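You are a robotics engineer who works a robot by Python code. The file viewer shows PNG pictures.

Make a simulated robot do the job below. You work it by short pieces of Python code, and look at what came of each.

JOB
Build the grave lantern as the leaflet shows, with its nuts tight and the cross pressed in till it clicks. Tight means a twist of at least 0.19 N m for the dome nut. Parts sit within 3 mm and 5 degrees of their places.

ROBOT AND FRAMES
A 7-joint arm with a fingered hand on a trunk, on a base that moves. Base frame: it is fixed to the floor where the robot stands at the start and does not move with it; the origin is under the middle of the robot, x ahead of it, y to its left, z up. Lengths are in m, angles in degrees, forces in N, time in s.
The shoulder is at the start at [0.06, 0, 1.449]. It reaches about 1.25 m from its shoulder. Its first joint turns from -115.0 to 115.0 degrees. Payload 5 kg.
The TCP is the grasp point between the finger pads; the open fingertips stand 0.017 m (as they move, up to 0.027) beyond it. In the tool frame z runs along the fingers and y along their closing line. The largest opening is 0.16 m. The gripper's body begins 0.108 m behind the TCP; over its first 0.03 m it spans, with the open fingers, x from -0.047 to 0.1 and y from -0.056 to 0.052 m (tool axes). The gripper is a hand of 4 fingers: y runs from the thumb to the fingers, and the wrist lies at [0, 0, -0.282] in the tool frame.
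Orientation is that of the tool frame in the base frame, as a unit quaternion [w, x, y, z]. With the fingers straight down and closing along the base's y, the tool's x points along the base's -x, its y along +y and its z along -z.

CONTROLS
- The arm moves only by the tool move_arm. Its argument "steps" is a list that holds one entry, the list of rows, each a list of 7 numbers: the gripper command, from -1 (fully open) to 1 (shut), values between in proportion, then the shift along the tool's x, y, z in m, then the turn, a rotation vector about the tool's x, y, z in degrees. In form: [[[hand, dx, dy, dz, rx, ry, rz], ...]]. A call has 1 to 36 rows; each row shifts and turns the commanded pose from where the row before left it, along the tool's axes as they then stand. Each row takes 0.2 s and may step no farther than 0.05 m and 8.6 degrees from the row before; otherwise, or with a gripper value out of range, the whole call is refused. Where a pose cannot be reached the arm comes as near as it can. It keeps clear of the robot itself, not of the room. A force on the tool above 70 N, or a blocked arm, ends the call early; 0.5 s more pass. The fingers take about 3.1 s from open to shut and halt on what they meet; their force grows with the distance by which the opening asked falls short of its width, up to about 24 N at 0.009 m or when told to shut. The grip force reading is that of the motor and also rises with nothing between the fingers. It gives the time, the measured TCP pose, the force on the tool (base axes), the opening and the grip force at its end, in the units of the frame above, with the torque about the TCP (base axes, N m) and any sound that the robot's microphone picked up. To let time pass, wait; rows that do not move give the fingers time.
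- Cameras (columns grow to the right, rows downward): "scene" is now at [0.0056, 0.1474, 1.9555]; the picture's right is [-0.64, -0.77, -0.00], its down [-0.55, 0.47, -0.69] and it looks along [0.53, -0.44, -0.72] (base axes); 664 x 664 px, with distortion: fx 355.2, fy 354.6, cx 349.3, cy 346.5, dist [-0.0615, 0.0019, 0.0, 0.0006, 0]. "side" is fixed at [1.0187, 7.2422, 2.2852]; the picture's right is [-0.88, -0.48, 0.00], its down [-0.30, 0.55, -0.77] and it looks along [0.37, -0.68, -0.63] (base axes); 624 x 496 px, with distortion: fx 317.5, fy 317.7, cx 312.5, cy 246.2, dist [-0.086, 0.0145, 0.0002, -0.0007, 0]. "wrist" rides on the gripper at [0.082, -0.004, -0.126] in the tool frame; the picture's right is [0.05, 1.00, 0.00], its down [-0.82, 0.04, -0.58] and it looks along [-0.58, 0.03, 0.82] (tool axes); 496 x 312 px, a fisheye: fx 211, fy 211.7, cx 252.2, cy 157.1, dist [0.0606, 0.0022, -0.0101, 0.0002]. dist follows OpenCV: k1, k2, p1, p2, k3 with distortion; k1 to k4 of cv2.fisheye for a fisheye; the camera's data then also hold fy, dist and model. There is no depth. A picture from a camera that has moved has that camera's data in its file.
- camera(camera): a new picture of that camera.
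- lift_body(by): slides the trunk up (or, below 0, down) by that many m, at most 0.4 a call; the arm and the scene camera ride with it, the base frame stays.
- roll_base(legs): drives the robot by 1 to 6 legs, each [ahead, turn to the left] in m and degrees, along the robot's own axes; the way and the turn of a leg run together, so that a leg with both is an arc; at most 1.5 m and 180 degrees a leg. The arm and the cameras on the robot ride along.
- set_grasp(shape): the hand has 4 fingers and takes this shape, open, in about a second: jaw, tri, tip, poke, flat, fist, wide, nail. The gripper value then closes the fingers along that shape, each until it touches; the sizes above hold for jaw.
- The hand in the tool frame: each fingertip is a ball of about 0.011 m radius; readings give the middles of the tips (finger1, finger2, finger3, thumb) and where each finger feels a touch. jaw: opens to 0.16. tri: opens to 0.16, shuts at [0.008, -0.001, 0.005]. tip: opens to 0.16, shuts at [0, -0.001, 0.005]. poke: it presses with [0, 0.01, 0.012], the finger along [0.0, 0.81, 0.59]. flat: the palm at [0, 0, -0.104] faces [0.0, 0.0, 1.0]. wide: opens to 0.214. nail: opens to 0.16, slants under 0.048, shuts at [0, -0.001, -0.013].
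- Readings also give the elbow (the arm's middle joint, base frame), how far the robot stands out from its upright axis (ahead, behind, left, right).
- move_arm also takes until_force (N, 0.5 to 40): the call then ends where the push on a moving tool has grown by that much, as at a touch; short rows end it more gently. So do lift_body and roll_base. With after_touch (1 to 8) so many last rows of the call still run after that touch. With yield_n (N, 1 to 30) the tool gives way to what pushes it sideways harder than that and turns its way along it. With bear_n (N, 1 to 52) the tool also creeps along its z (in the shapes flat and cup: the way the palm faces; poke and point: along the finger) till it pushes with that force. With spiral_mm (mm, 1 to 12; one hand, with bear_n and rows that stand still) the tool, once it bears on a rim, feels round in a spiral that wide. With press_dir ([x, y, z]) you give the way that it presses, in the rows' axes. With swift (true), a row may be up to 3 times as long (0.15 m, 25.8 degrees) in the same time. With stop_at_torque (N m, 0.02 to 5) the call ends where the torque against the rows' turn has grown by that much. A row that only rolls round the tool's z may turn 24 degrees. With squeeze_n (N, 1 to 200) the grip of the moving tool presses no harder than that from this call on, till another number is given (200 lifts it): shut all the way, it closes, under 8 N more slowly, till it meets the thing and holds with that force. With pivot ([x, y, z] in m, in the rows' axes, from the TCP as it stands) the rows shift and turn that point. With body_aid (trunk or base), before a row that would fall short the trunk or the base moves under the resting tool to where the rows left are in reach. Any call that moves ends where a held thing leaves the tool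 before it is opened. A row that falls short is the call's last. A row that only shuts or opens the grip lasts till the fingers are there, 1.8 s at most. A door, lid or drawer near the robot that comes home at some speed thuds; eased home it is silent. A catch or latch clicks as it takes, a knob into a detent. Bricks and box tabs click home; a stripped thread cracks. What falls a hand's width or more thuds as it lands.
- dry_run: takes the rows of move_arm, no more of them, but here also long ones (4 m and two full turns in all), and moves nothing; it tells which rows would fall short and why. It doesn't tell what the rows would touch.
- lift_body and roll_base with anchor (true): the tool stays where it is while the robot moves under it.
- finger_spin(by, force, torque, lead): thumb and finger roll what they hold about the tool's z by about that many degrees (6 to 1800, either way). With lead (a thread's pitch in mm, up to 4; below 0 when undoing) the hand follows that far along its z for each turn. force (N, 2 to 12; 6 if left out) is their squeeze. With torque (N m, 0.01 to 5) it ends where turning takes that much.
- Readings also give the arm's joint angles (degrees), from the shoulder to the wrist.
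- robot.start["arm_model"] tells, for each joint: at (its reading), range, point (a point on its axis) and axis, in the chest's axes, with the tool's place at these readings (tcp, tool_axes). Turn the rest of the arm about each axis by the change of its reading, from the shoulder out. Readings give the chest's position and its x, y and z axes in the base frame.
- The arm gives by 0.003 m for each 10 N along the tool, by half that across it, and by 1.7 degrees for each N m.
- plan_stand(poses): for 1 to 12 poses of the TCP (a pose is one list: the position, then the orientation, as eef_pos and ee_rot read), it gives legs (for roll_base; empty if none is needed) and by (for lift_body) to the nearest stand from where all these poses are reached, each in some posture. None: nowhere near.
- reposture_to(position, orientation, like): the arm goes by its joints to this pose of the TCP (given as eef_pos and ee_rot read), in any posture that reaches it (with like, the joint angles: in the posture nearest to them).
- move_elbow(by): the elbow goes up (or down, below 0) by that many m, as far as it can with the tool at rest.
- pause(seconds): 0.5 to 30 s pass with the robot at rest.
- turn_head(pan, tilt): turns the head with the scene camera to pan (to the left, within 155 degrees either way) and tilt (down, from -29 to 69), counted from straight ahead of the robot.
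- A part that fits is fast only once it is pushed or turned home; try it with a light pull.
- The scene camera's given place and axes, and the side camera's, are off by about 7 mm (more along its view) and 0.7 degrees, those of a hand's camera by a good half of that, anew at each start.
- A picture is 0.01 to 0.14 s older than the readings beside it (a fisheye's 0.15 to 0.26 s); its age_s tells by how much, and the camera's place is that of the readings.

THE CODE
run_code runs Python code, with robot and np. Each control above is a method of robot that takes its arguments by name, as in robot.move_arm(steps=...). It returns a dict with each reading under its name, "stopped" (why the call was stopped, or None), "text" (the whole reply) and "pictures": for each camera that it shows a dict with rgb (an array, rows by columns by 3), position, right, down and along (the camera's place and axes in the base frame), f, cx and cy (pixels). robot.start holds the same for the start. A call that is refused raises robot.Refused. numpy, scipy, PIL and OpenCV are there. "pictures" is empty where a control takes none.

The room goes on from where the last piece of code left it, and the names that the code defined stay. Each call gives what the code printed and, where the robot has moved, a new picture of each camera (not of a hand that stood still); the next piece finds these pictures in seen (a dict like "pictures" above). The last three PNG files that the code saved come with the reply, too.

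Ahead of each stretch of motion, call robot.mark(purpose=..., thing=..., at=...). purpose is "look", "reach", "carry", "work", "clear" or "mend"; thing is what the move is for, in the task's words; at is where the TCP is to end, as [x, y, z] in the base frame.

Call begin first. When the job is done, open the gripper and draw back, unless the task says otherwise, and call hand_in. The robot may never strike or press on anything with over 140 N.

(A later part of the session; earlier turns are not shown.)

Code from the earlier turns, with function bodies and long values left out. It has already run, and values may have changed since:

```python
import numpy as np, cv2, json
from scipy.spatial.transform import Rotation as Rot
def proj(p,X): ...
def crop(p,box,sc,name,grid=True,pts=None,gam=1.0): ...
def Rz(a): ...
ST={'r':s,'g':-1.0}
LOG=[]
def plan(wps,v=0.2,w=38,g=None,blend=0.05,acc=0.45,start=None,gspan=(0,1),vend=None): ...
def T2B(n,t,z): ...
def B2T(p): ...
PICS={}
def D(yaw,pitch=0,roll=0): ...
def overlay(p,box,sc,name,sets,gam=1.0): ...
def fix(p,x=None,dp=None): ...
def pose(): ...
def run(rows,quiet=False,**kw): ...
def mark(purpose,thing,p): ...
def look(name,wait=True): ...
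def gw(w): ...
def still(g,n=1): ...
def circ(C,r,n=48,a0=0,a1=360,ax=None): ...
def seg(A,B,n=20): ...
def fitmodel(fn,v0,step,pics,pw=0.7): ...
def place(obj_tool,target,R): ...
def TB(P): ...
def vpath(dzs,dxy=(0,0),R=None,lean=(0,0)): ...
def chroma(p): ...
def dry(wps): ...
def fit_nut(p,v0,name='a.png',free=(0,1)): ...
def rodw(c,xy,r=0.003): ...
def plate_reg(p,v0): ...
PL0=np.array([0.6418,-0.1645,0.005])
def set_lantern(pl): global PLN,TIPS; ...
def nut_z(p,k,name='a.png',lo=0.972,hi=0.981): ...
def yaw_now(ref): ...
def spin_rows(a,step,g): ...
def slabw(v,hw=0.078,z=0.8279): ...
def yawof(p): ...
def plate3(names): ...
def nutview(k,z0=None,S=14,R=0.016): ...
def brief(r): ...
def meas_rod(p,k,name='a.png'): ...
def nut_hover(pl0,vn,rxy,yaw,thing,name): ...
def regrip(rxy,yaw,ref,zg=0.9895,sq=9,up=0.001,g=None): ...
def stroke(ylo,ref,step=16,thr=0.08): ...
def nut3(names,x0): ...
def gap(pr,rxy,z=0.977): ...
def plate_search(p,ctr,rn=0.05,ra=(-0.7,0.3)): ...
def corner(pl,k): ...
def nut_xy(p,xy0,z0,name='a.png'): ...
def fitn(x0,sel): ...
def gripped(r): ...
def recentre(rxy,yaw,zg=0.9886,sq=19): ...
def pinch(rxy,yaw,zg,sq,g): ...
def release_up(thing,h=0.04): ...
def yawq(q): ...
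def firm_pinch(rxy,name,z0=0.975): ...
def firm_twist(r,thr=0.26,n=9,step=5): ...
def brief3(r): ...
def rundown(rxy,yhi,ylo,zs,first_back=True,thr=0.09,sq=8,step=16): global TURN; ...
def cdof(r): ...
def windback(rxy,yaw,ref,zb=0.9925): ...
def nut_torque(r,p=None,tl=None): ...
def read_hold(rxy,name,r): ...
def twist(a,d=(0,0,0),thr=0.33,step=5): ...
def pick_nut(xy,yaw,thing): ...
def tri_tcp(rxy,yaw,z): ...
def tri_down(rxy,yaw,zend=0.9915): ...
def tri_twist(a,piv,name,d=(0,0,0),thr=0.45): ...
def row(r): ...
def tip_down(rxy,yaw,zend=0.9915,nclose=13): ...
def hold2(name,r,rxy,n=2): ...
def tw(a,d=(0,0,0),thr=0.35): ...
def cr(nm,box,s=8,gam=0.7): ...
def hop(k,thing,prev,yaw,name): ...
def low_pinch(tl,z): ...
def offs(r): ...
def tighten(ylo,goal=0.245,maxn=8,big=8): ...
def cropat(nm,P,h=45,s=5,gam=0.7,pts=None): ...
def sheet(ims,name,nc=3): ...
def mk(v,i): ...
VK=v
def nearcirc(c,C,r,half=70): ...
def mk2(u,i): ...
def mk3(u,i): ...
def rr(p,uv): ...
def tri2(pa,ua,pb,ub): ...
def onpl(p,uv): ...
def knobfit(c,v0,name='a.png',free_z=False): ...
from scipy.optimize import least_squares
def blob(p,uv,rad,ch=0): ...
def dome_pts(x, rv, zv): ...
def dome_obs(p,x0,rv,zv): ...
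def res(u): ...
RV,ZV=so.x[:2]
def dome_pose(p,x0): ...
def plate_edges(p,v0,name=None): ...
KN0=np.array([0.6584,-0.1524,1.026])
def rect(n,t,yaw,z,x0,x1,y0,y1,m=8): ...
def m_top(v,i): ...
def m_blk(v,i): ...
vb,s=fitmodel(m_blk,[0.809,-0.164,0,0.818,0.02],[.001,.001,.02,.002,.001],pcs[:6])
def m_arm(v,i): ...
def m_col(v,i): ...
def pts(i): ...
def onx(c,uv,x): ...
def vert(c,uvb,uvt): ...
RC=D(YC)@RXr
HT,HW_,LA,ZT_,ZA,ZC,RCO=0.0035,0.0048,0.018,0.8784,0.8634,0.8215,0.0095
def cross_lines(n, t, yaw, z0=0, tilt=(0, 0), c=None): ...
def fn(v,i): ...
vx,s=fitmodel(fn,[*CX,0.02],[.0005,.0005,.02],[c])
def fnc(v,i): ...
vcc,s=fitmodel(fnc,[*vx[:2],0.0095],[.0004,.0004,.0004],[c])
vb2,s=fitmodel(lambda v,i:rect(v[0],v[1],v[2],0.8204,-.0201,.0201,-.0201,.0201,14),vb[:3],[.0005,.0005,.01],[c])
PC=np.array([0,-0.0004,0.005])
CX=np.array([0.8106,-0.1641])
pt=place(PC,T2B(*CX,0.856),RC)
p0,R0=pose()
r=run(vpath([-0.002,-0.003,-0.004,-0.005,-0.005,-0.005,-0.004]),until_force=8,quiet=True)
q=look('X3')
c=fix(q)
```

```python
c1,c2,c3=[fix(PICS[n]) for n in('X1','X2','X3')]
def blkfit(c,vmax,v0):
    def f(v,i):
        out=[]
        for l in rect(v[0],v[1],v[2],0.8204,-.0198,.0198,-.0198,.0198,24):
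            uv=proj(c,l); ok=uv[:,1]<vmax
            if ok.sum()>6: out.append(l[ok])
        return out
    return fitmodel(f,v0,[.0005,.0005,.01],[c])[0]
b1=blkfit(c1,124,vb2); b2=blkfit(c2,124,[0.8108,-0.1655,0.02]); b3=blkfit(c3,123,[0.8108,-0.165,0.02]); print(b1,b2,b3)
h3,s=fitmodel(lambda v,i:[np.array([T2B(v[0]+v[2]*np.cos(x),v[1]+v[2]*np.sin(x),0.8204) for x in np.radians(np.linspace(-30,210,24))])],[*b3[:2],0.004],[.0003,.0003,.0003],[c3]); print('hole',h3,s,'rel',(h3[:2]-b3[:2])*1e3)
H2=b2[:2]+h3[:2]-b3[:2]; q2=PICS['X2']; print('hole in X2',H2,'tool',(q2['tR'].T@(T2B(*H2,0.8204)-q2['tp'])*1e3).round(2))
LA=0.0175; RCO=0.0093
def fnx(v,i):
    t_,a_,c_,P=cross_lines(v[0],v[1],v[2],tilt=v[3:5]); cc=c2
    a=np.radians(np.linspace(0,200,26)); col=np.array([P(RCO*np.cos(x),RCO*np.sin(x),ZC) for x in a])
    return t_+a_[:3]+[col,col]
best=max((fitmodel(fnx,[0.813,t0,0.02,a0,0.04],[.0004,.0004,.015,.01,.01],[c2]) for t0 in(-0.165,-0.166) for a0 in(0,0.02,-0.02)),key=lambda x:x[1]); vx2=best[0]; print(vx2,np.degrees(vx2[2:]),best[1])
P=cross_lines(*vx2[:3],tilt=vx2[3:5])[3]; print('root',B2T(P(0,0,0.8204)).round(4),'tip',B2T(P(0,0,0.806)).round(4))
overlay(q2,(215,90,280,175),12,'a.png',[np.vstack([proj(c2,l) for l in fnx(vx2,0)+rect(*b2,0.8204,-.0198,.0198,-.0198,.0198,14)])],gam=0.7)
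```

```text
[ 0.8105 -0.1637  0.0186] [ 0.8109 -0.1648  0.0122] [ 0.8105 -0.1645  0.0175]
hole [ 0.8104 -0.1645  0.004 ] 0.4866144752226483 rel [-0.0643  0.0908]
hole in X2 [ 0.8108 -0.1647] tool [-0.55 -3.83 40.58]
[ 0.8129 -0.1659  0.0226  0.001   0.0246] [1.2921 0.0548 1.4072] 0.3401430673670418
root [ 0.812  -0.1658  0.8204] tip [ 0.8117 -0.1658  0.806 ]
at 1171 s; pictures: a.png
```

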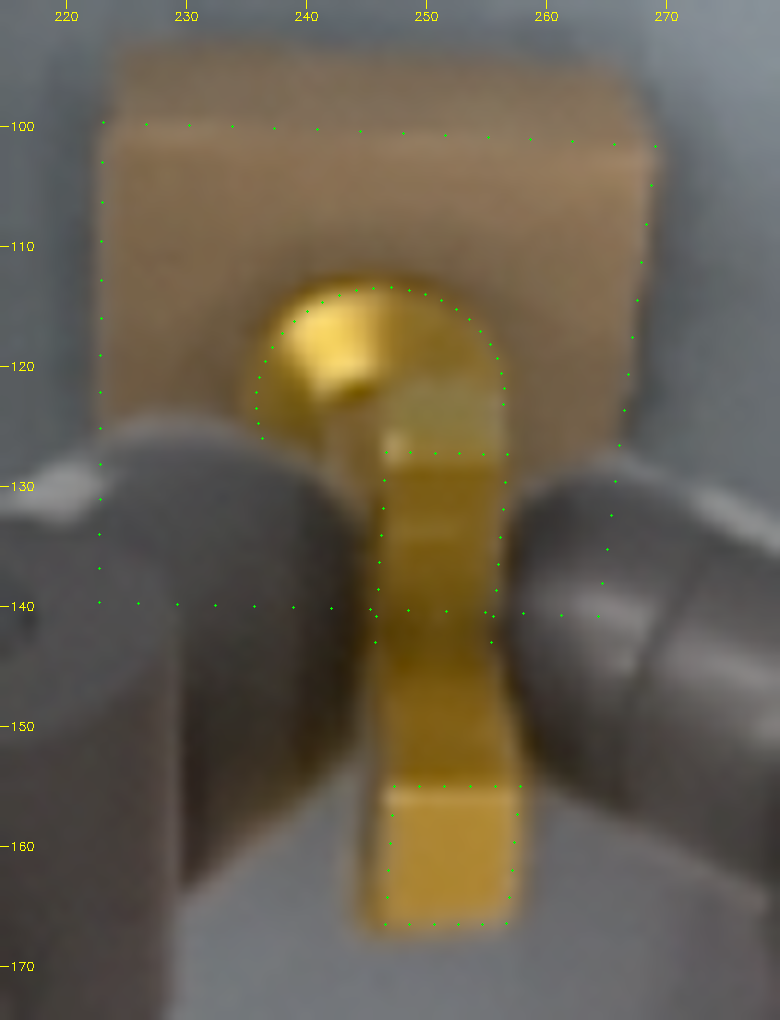

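```python
root_w=T2B(0.8113,-0.1652,0.8204); ROOT=q2['tR'].T@(root_w-q2['tp'])
Mt=np.c_[T2B(1,0,0),T2B(0,1,0),T2B(0,0,1)]
Rcw=Mt@Rot.from_rotvec(np.radians([0.3,2.1,0])).as_matrix()@Rz(1.3)     # cross axes in base frame in X2
RCT=q2['tR'].T@Rcw                                                     # cross axes in tool frame
YL=np.degrees(-0.254); RT=Mt@Rz(YL)@RCT.T; print(ROOT*1e3,Rot.from_matrix(D(256).T@RT).as_rotvec(degrees=True))
p0,R0=pose(); b0=B2T(p0)
ph=place(ROOT,T2B(*KN0[:2],1.026+0.030),RT); print(B2T(ph))
mark('carry','cross',place(ROOT,T2B(*KN0),RT))
wps=[(T2B(b0[0]+0.012,b0[1],0.915),R0),(T2B(b0[0]+0.012,b0[1],1.02),R0),(T2B(0.79,-0.162,1.125),RT),(np.r_[ph[:2],1.125],RT),(ph,RT)]
print(dry(wps)['text'][:60])
r=run(plan(wps,v=0.16,w=36,acc=0.2,blend=[0.008,0.04,0.03,0.014]),quiet=True); brief(r)
q=look('X4'); c=fix(q); brief(ST['r']); print(ST['r']['mean force'])
crop(q,(190,55,310,180),8,'a.png',gam=0.7)
```

```text
[-1.0852 -3.3703 40.611 ] [-6.0364 -0.4379  0.3392]
[ 0.6579 -0.1508  1.0967]
every row is in reach
fingertips at the last pose, as now be
1174.4 [ 0.6585 -0.1509  1.094 ] yaw 255.5 Ftool [-0.2  0.4  0.1] Mz 0.0 gf 16.2 cd 25.0 tch ([-0.0004, 0.004, 0.0055], [-0.0001, -0.0047, 0.0036]) 
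1174.9 [ 0.6583 -0.151   1.0945] yaw 255.5 Ftool [-0.1  1.   0.9] Mz 0.02 gf 16.7 cd 25.0 tch ([0.0001, 0.0039, 0.0042], [-0.0009, -0.0038, 0.0044]) 
[-0.21, 0.21, -0.85]
at 1175 s; pictures: scene, wrist, side, a.png
```

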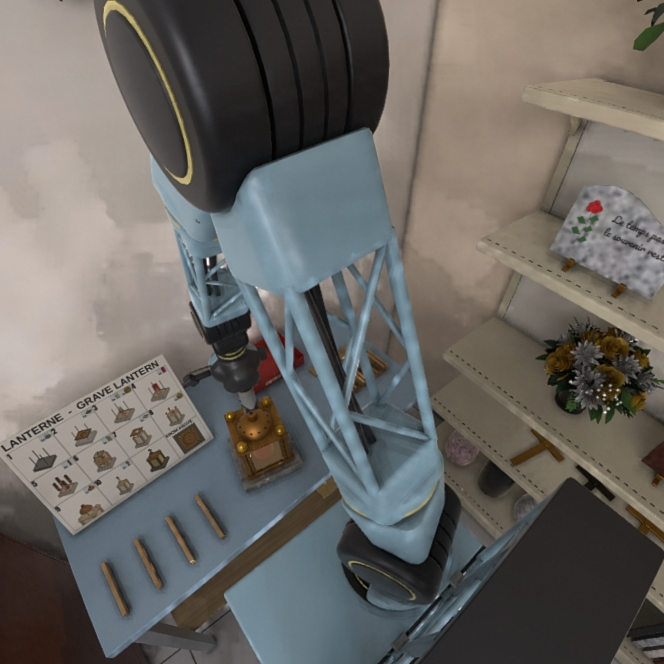

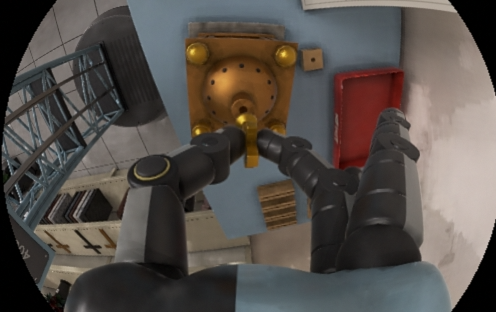

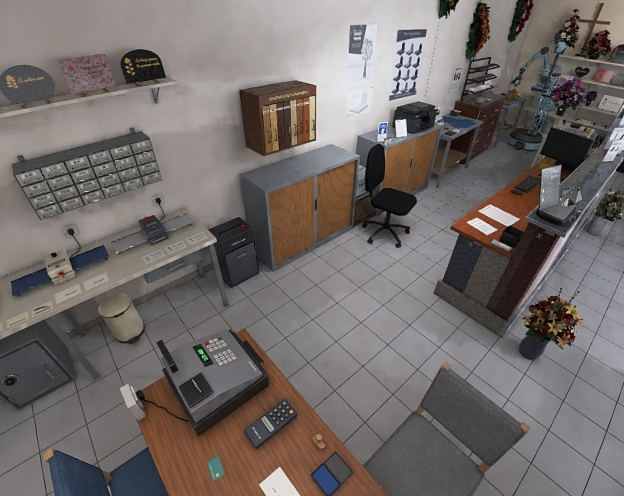

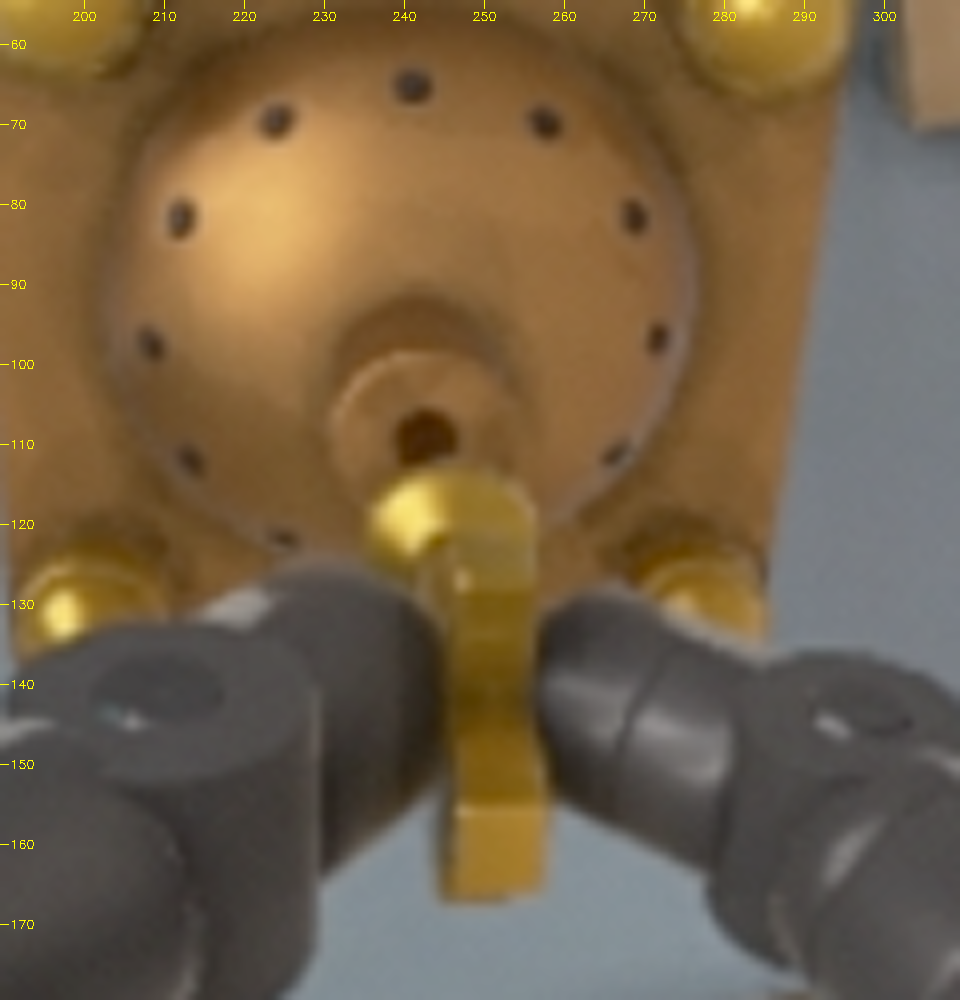

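```python
def knob_now(q,x0,vmax=114):
    c=fix(q); P,Kt,R=dome_pts(x0,RV,ZV); uv=proj(c,P); idx=[i for i in range(12) if 8<uv[i,1]<vmax]
    ob=np.array([blob(q,uv[i],4) for i in idx])
    def res(u):
        P,Kt,R=dome_pts(np.r_[u[:3],0,0,u[3]],RV,ZV); return list((proj(c,P[idx])-ob).ravel())+[(u[2]-1.026)/0.004]
    so=least_squares(res,np.r_[x0[:3],x0[5]],x_scale=0.001); print('knob by vents',so.x[:3].round(4),np.degrees(so.x[3]).round(1),np.std(so.fun).round(2),len(idx)); return so.x
x0=np.r_[KN0,0,0,np.radians(16.5)]; kv=knob_now(q,x0)
def arc(v,r,a0=-30,a1=210): return np.array([T2B(v[0]+r*np.cos(x),v[1]+r*np.sin(x),kv[2]) for x in np.radians(np.linspace(a0,a1,24)+YL)])
kh,s=fitmodel(lambda v,i:[arc(v,VK[4]),arc(v,VK[3],-10,190)],kv[:2],[.0003,.0003],[c]); print('hole',kh,s)
pl,s=plate_edges(q,PLN); print('plate',pl,np.degrees(pl[2]),s)
rw=B2T(q['tp']+q['tR']@ROOT); Rw=Mt.T@q['tR']@RCT; tipw=rw+Rw@[0,0,-0.015]
print('root',rw.round(4),'tip',tipw.round(4),'cross rot',Rot.from_matrix(Rw).as_euler('ZYX',degrees=True).round(2),'err',((kh-tipw[:2])*1e3).round(2))
overlay(q,(215,80,280,140),14,'a.png',[np.vstack([proj(c,l) for l in (arc(kh,VK[4]),arc(kh,VK[3]))]),proj(c,np.array([T2B(rw[0]+0.0098*np.cos(x),rw[1]+0.0098*np.sin(x),rw[2]+0.001) for x in np.radians(np.linspace(-30,210,30)+YL)]))],gam=0.7)
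```

```text
knob by vents [ 0.6587 -0.1522  1.0262] 16.9 0.08 9
hole [ 0.6585 -0.1517] 0.35523173348943293
plate [ 0.659  -0.1527 -0.2553] -14.628148404899116 0.6574596168054135
root [ 0.659  -0.1525  1.0538] tip [ 0.659  -0.1525  1.0388] cross rot [-14.68  -0.15   0.19] err [-0.48  0.79]
at 1175 s; pictures: a.png
```

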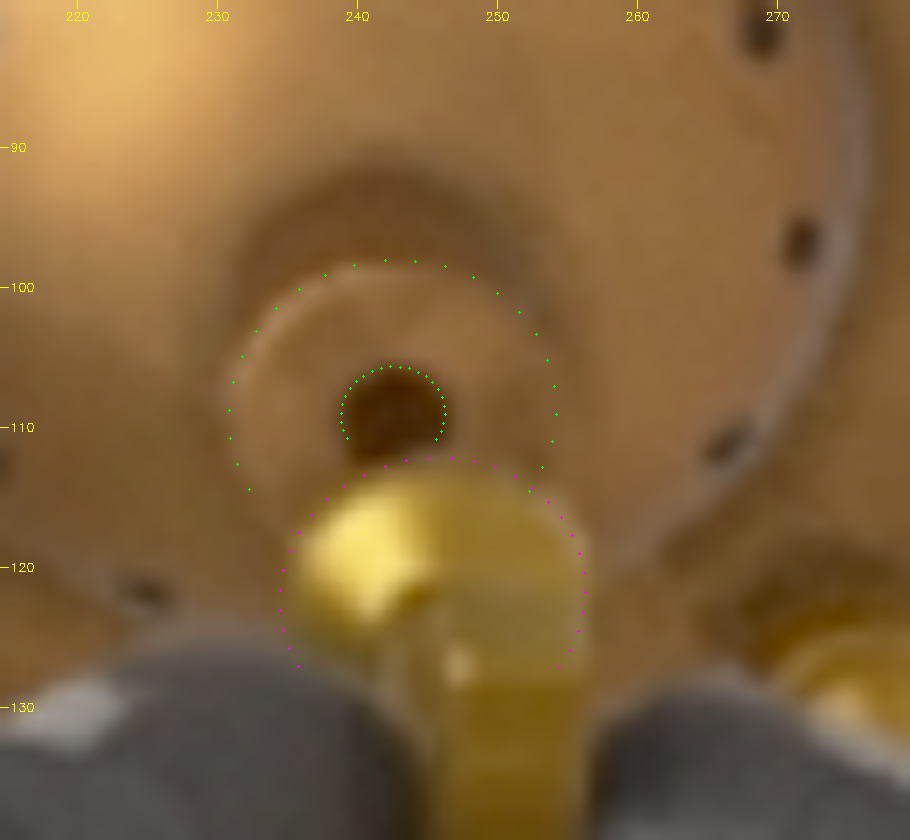

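```python
mark('work','cross',place(ROOT,T2B(*kv[:3]),RT))
r=run(vpath([0.0015,0.002,0.002]+[0.0014]*17,dxy=(-0.00045,0.0008)),until_force=3,quiet=True); brief(r); print(r['text'][-400:])
q=look('X5'); c=fix(q); brief(ST['r']); print(ST['r']['mean force'],ST['r']['moment'])
kv=knob_now(q,np.r_[kv[:3],0,0,kv[3]],118); rw=B2T(q['tp']+q['tR']@ROOT); print('root',rw.round(4),'above knob',((rw-kv[:3])*1e3).round(2))
crop(q,(205,85,295,180),10,'a.png',gam=0.7)
```

```text
1179.6 [ 0.6577 -0.1509  1.0672] yaw 255.5 Ftool [ 0.4 -0.1  1.1] Mz 0.0 gf 16.3 cd 22.8 tch ([-0.0006, 0.0042, 0.0038], [0.0003, -0.0038, 0.0038]) stopped in row 20: the force on the tool changed by as much as was asked; the commanded pose now lies on the row's line, as far along as the tool got

stands out: [0.641, 0.31, 0.35, 0.35]
chest position: [0.0932, -0.1771, 1.2722]
chest axes: [[0.9359, -0.3523, -0.0001], [0.3523, 0.9359, -0.0001], [0.0002, 0.0001, 1.0]]
head pan, tilt: [-40.1, 46.4]
heard: snap
stops so far: 1, the hardest at 89 N
stopped in row 20: the force on the tool changed by as much as was asked; the commanded pose now lies on the row's line, as far along as the tool got
1180.1 [ 0.6576 -0.1508  1.0673] yaw 255.5 Ftool [-0.2  1.3  0.4] Mz -0.03 gf 15.7 cd 22.8 tch ([-0.0003, 0.0037, 0.0043], [0.0, -0.0037, 0.0037]) 
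[1.18, 0.5, -0.48] [-0.02, 0.0, -0.03]
knob by vents [ 0.658  -0.1526  1.0263] 16.7 0.09 7
root [ 0.6583 -0.1523  1.0266] above knob [0.28 0.32 0.21]
at 1180 s; pictures: scene, wrist, side, a.png
```

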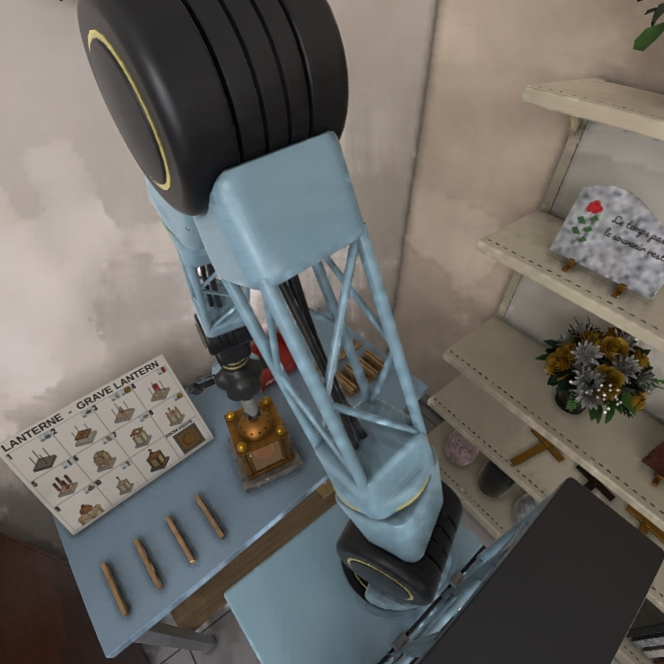

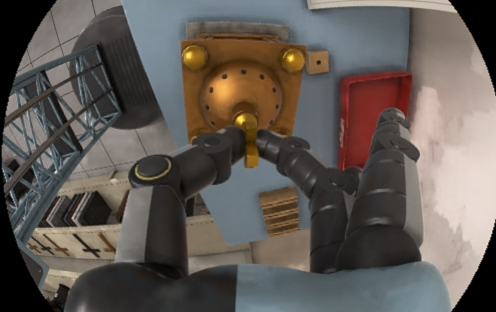

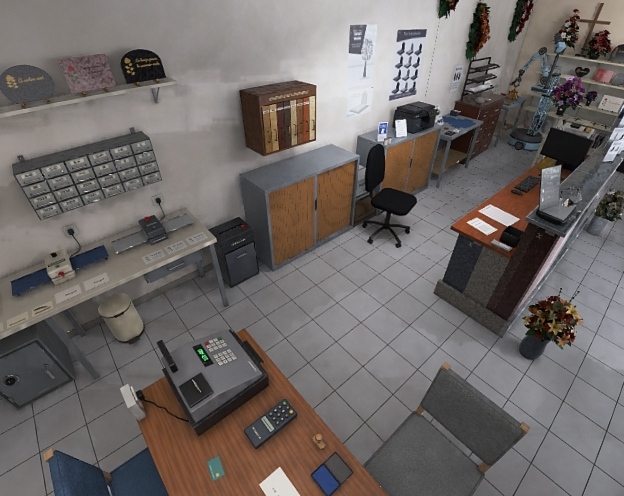

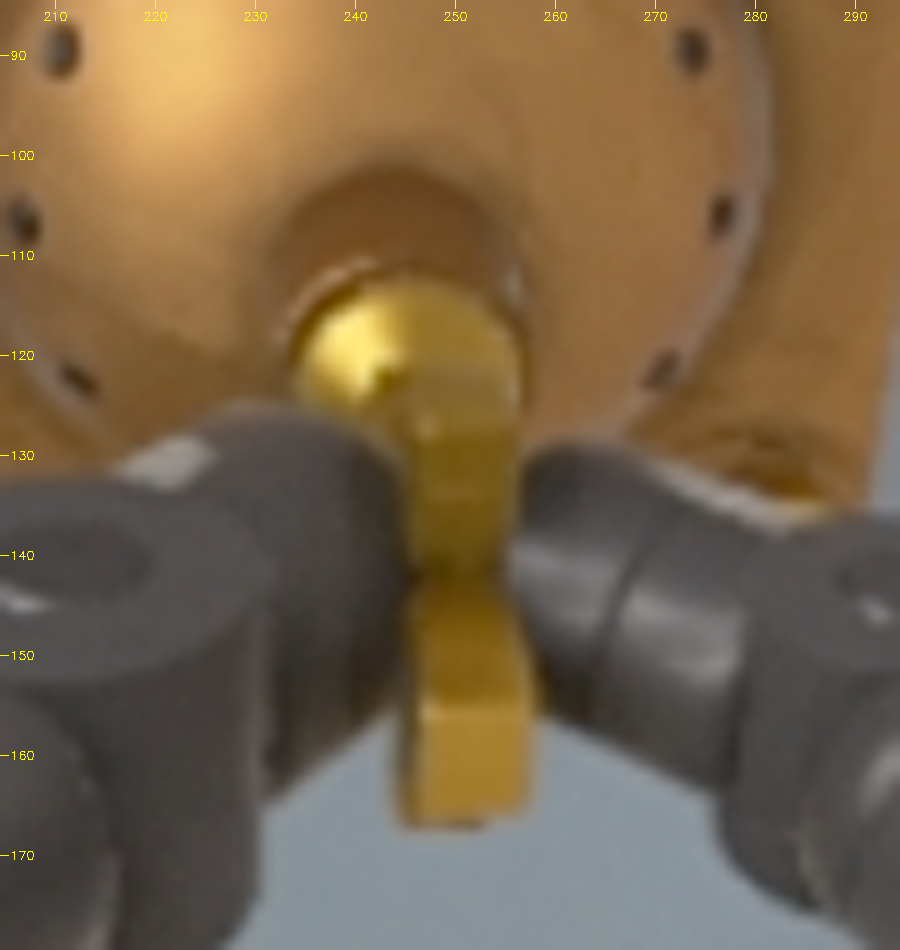

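```python
g=ST['g']
r=run(vpath([0.001,0.001])+still(g,2),quiet=True); brief(r); print(r['mean force'],[l for l in r['text'].split('\n') if 'heard' in l])
r=run(vpath([-0.0012,-0.0012,-0.0008])+still(g,3),quiet=True); brief(r); print(r['mean force'],[l for l in r['text'].split('\n') if 'heard' in l])
q=look('X6'); brief(ST['r']); print(ST['r']['mean force'])
kv6=knob_now(q,np.r_[kv[:3],0,0,kv[3]],118); rw=B2T(q['tp']+q['tR']@ROOT); print('root',rw.round(4),'above knob',((rw-kv6[:3])*1e3).round(2))
```

```text
1181.1 [ 0.6577 -0.1508  1.066 ] yaw 255.5 Ftool [-1.2 -0.1 -3.1] Mz 0.0 gf 15.3 cd 22.8 tch ([-0.0004, 0.0042, 0.0037], [0.0002, -0.0033, 0.0038]) 
[0.64, -1.45, 2.82] []
1182.4 [ 0.6569 -0.1503  1.0673] yaw 255.5 Ftool [0.2 0.4 2. ] Mz -0.01 gf 16.7 cd 22.8 tch ([0.0002, 0.0034, 0.004], [-0.0006, -0.0042, 0.0041]) 
[0.62, -0.62, -1.79] []
1182.9 [ 0.6569 -0.1503  1.0675] yaw 255.5 Ftool [-0.3 -0.7  2.2] Mz -0.03 gf 15.6 cd 22.8 tch ([0.0, 0.0036, 0.004], [-0.0002, -0.0044, 0.0036]) 
[0.46, -0.54, -1.84]
knob by vents [ 0.6577 -0.1525  1.0263] 16.8 0.05 7
root [ 0.6576 -0.1517  1.0267] above knob [-0.14  0.73  0.47]
at 1183 s; pictures: scene, wrist, side
```

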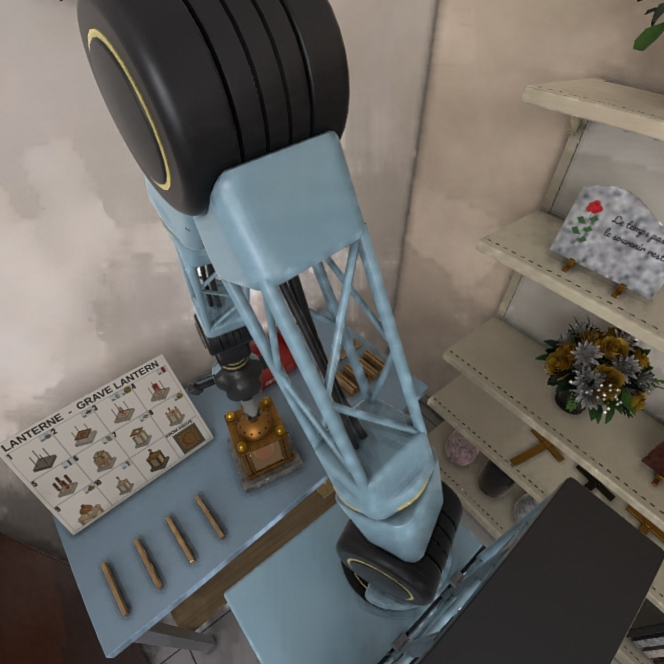

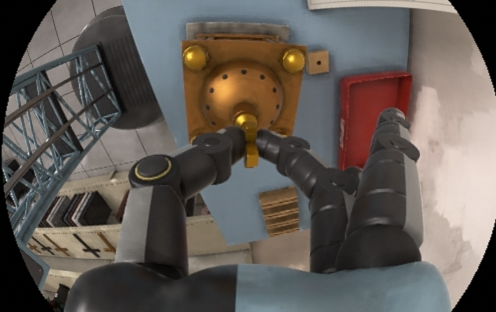

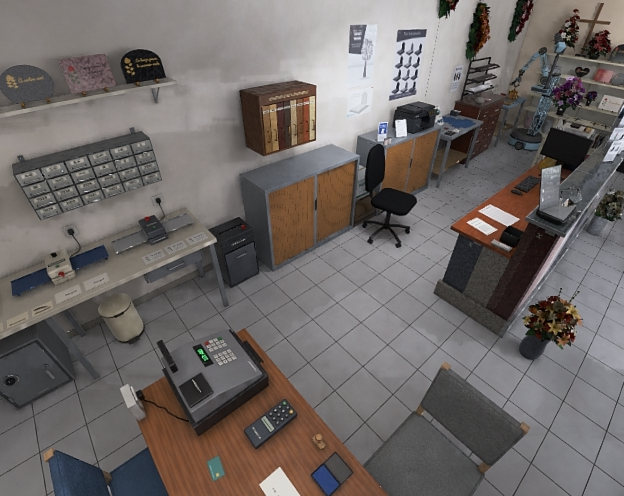

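```python
p0,R0=pose(); b0=B2T(p0); pe=T2B(0.66,-0.27,1.16); mark('clear','cross',pe)
r=run([[ST['g'],0,0,0.0008,0,0,0]]+still(gw(0.036)),quiet=True); brief(r)
if cdof(r)<0.045 or (r.get('touch') and any(x is not None for x in r['touch'])): r=run(still(gw(0.036),2),quiet=True); brief(r)
r=run(plan([(T2B(b0[0],b0[1],1.15),R0),(pe,D(256))],v=0.15,w=30,acc=0.25,blend=0.025,g=gw(0.08),gspan=(0.4,1)),quiet=True); brief(r)
q=look('Z1'); crop(q,(170,0,330,130),7,'a.png',gam=0.7)
S=robot.camera(camera='scene')['pictures']['scene']; crop(S,(200,360,330,510),7,'b.png',gam=0.7)
```

```text
1184.9 [ 0.6567 -0.1506  1.067 ] yaw 255.5 Ftool [-0.5 -0.6  0.3] Mz -0.04 gf 0.0 cd 58.3 tch None 
1187.6 [ 0.6602 -0.2704  1.1602] yaw 256.0 Ftool [-0.2 -0.5 -0.5] Mz 0.01 gf 0.1 cd 97.7 tch None
at 1188 s; pictures: scene, wrist, side, a.png, b.png
```

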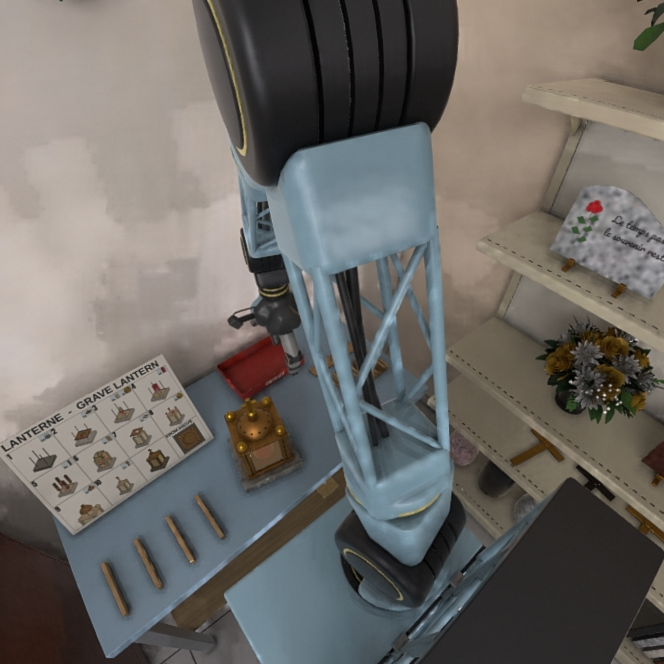

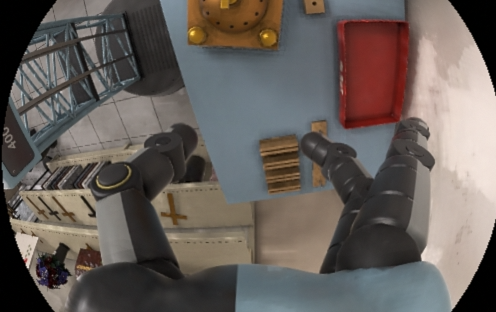

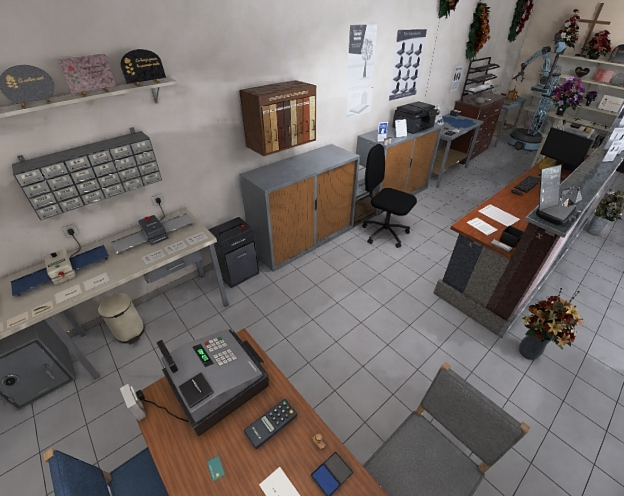

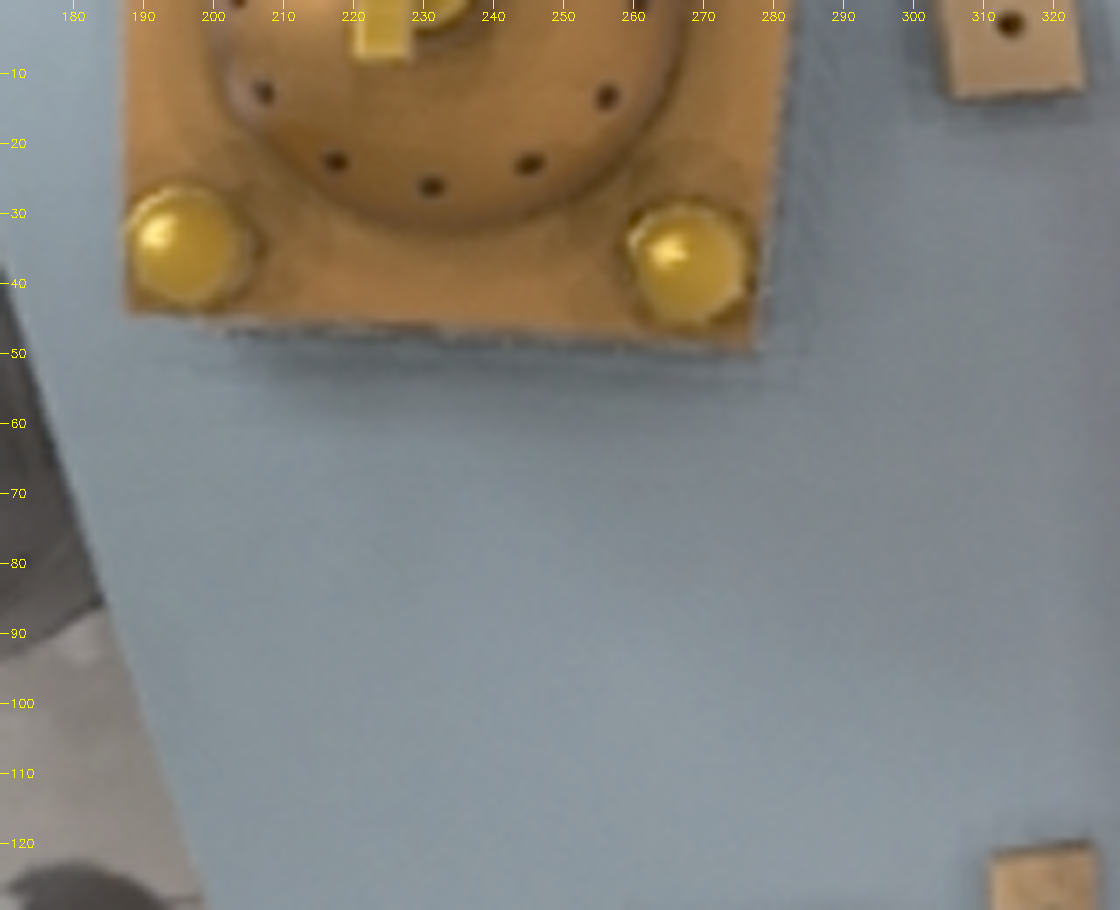

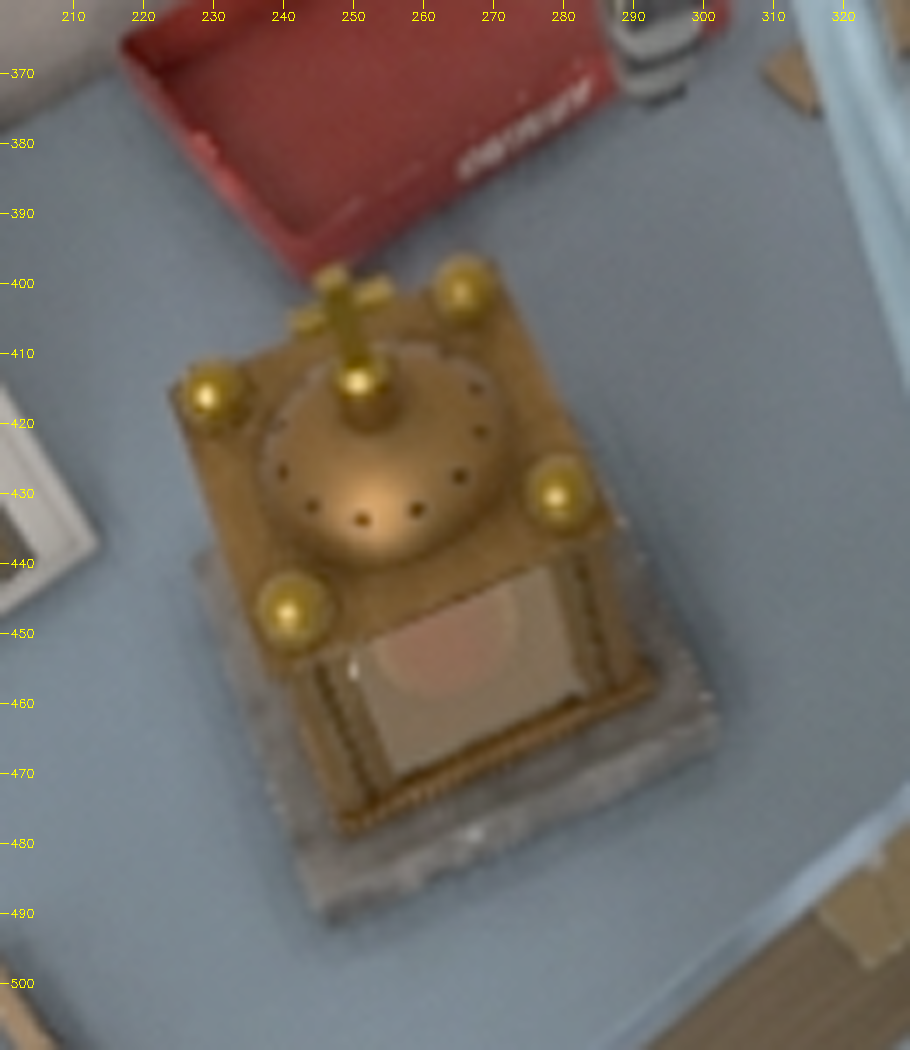

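```python
for n in ['X5','X6']:
    q=PICS[n]; c=fix(q); pl,s=plate_edges(q,PLN)
    def fnx(v,i):
        t_,a_,c_,P=cross_lines(v[0],v[1],v[2],z0=1.0263-0.8204,tilt=v[3:5])
        a=np.radians(np.linspace(0,200,26)); col=np.array([P(0.0096*np.cos(x),0.0096*np.sin(x),ZC) for x in a])
        return t_+a_[:3]+[col,col]
    v,s=max((fitmodel(fnx,[0.658,t0,-0.254,0,0],[.0004,.0004,.015,.01,.01],[c]) for t0 in(-0.1515,-0.1525)),key=lambda x:x[1])
    print(n,'cross',v[:2].round(4),np.degrees(v[2:]).round(1),'plate',pl[:2].round(4),np.degrees(pl[2]).round(1))
print('lantern shift mm',np.linalg.norm(pl[:2]-np.array(PL0[:2]))*1e3,'turn',np.degrees(pl[2]-PL0[2]))
# red glass rim: two opposite-side views
ns=['M86','M87','M97','M98','M58']; pcs=[fix(PICS[n]) for n in ns]; pls=[plate_reg(PICS[n],PLN)[0] for n in ns]
def fg(v,i): return [circ(T2B(pls[i][0]+v[0],pls[i][1]+v[1],v[2]),v[3],60)]
cp=[chroma(p) for p in pcs]
best=max((fitmodel(fg,[0,0,z,r_],[.001,.001,.003,.001],cp) for z in(0.89,0.91,0.93) for r_ in(0.026,0.03)),key=lambda x:x[1]); print('glass rim',best)
vg=best[0]
def fc(v,i): return [circ(T2B(pls[i][0]+v[0],pls[i][1]+v[1],v[2]),v[3],50)]
bc=max((fitmodel(fc,[0,0,z,r_],[.001,.001,.003,.001],pcs) for z in(0.85,0.865) for r_ in(0.018,0.021)),key=lambda x:x[1]); print('candle',bc)
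sheet([cropat(n,T2B(*PLN[:2],0.9),50,5,pts=np.vstack(fg(vg,i)+fc(bc[0],i))) for i,n in enumerate(ns[:4])],'a.png',2)
print([ (r['time_s'],l) for r in LOG for l in r['text'].split('\n') if l.startswith('heard')])
```

```text
X5 cross [ 0.6581 -0.153 ] [-13.8   0.1  -0.4] plate [ 0.6589 -0.1522] -14.6
X6 cross [ 0.6573 -0.1531] [-12.7   0.   -0.4] plate [ 0.6589 -0.1523] -14.6
lantern shift mm 20.95290846290276 turn -14.839729986566638
glass rim (array([-0.0016,  0.0002,  0.9256,  0.0257]), np.float64(0.4987004389676019))
candle (array([-0.0014,  0.0002,  0.8413,  0.0256]), np.float64(0.5906162487337874))
[(1179.6, 'heard: snap')]
at 1188 s; pictures: a.png
```

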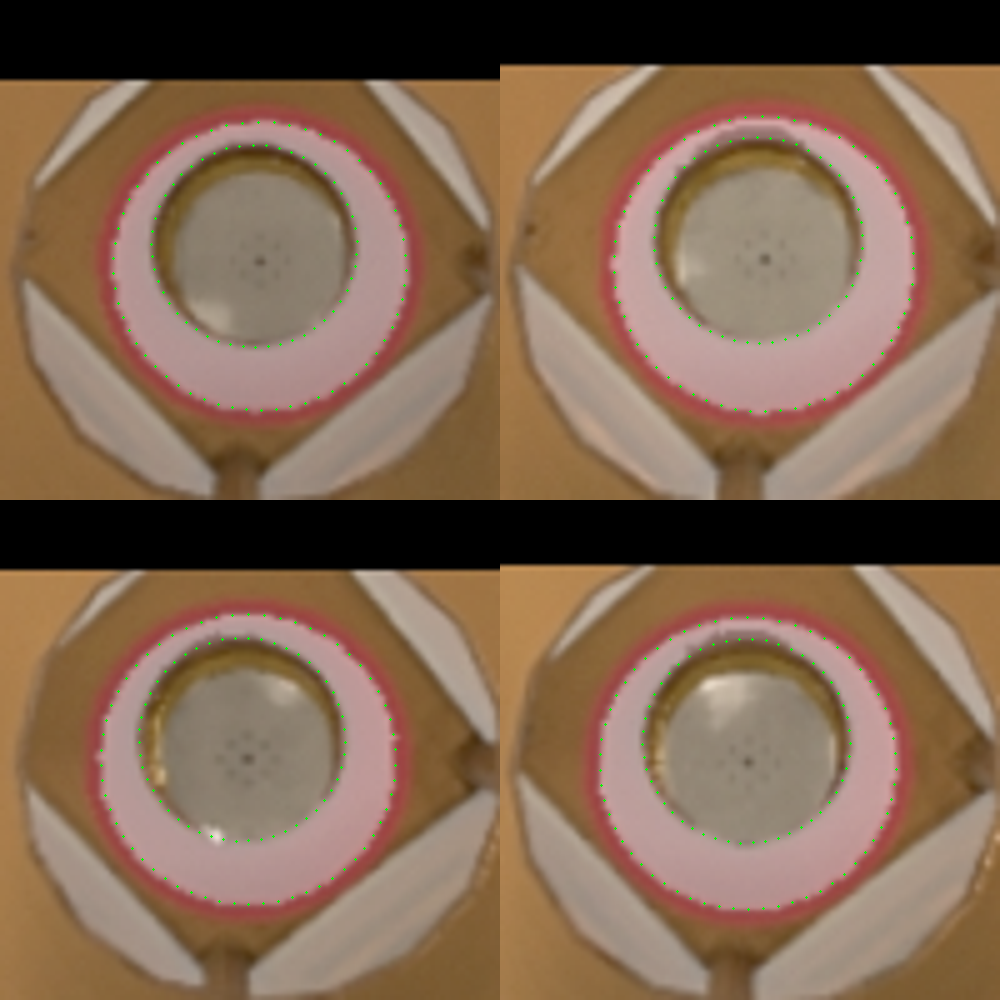

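Request:
hand_in()

```text
Handed in.
```

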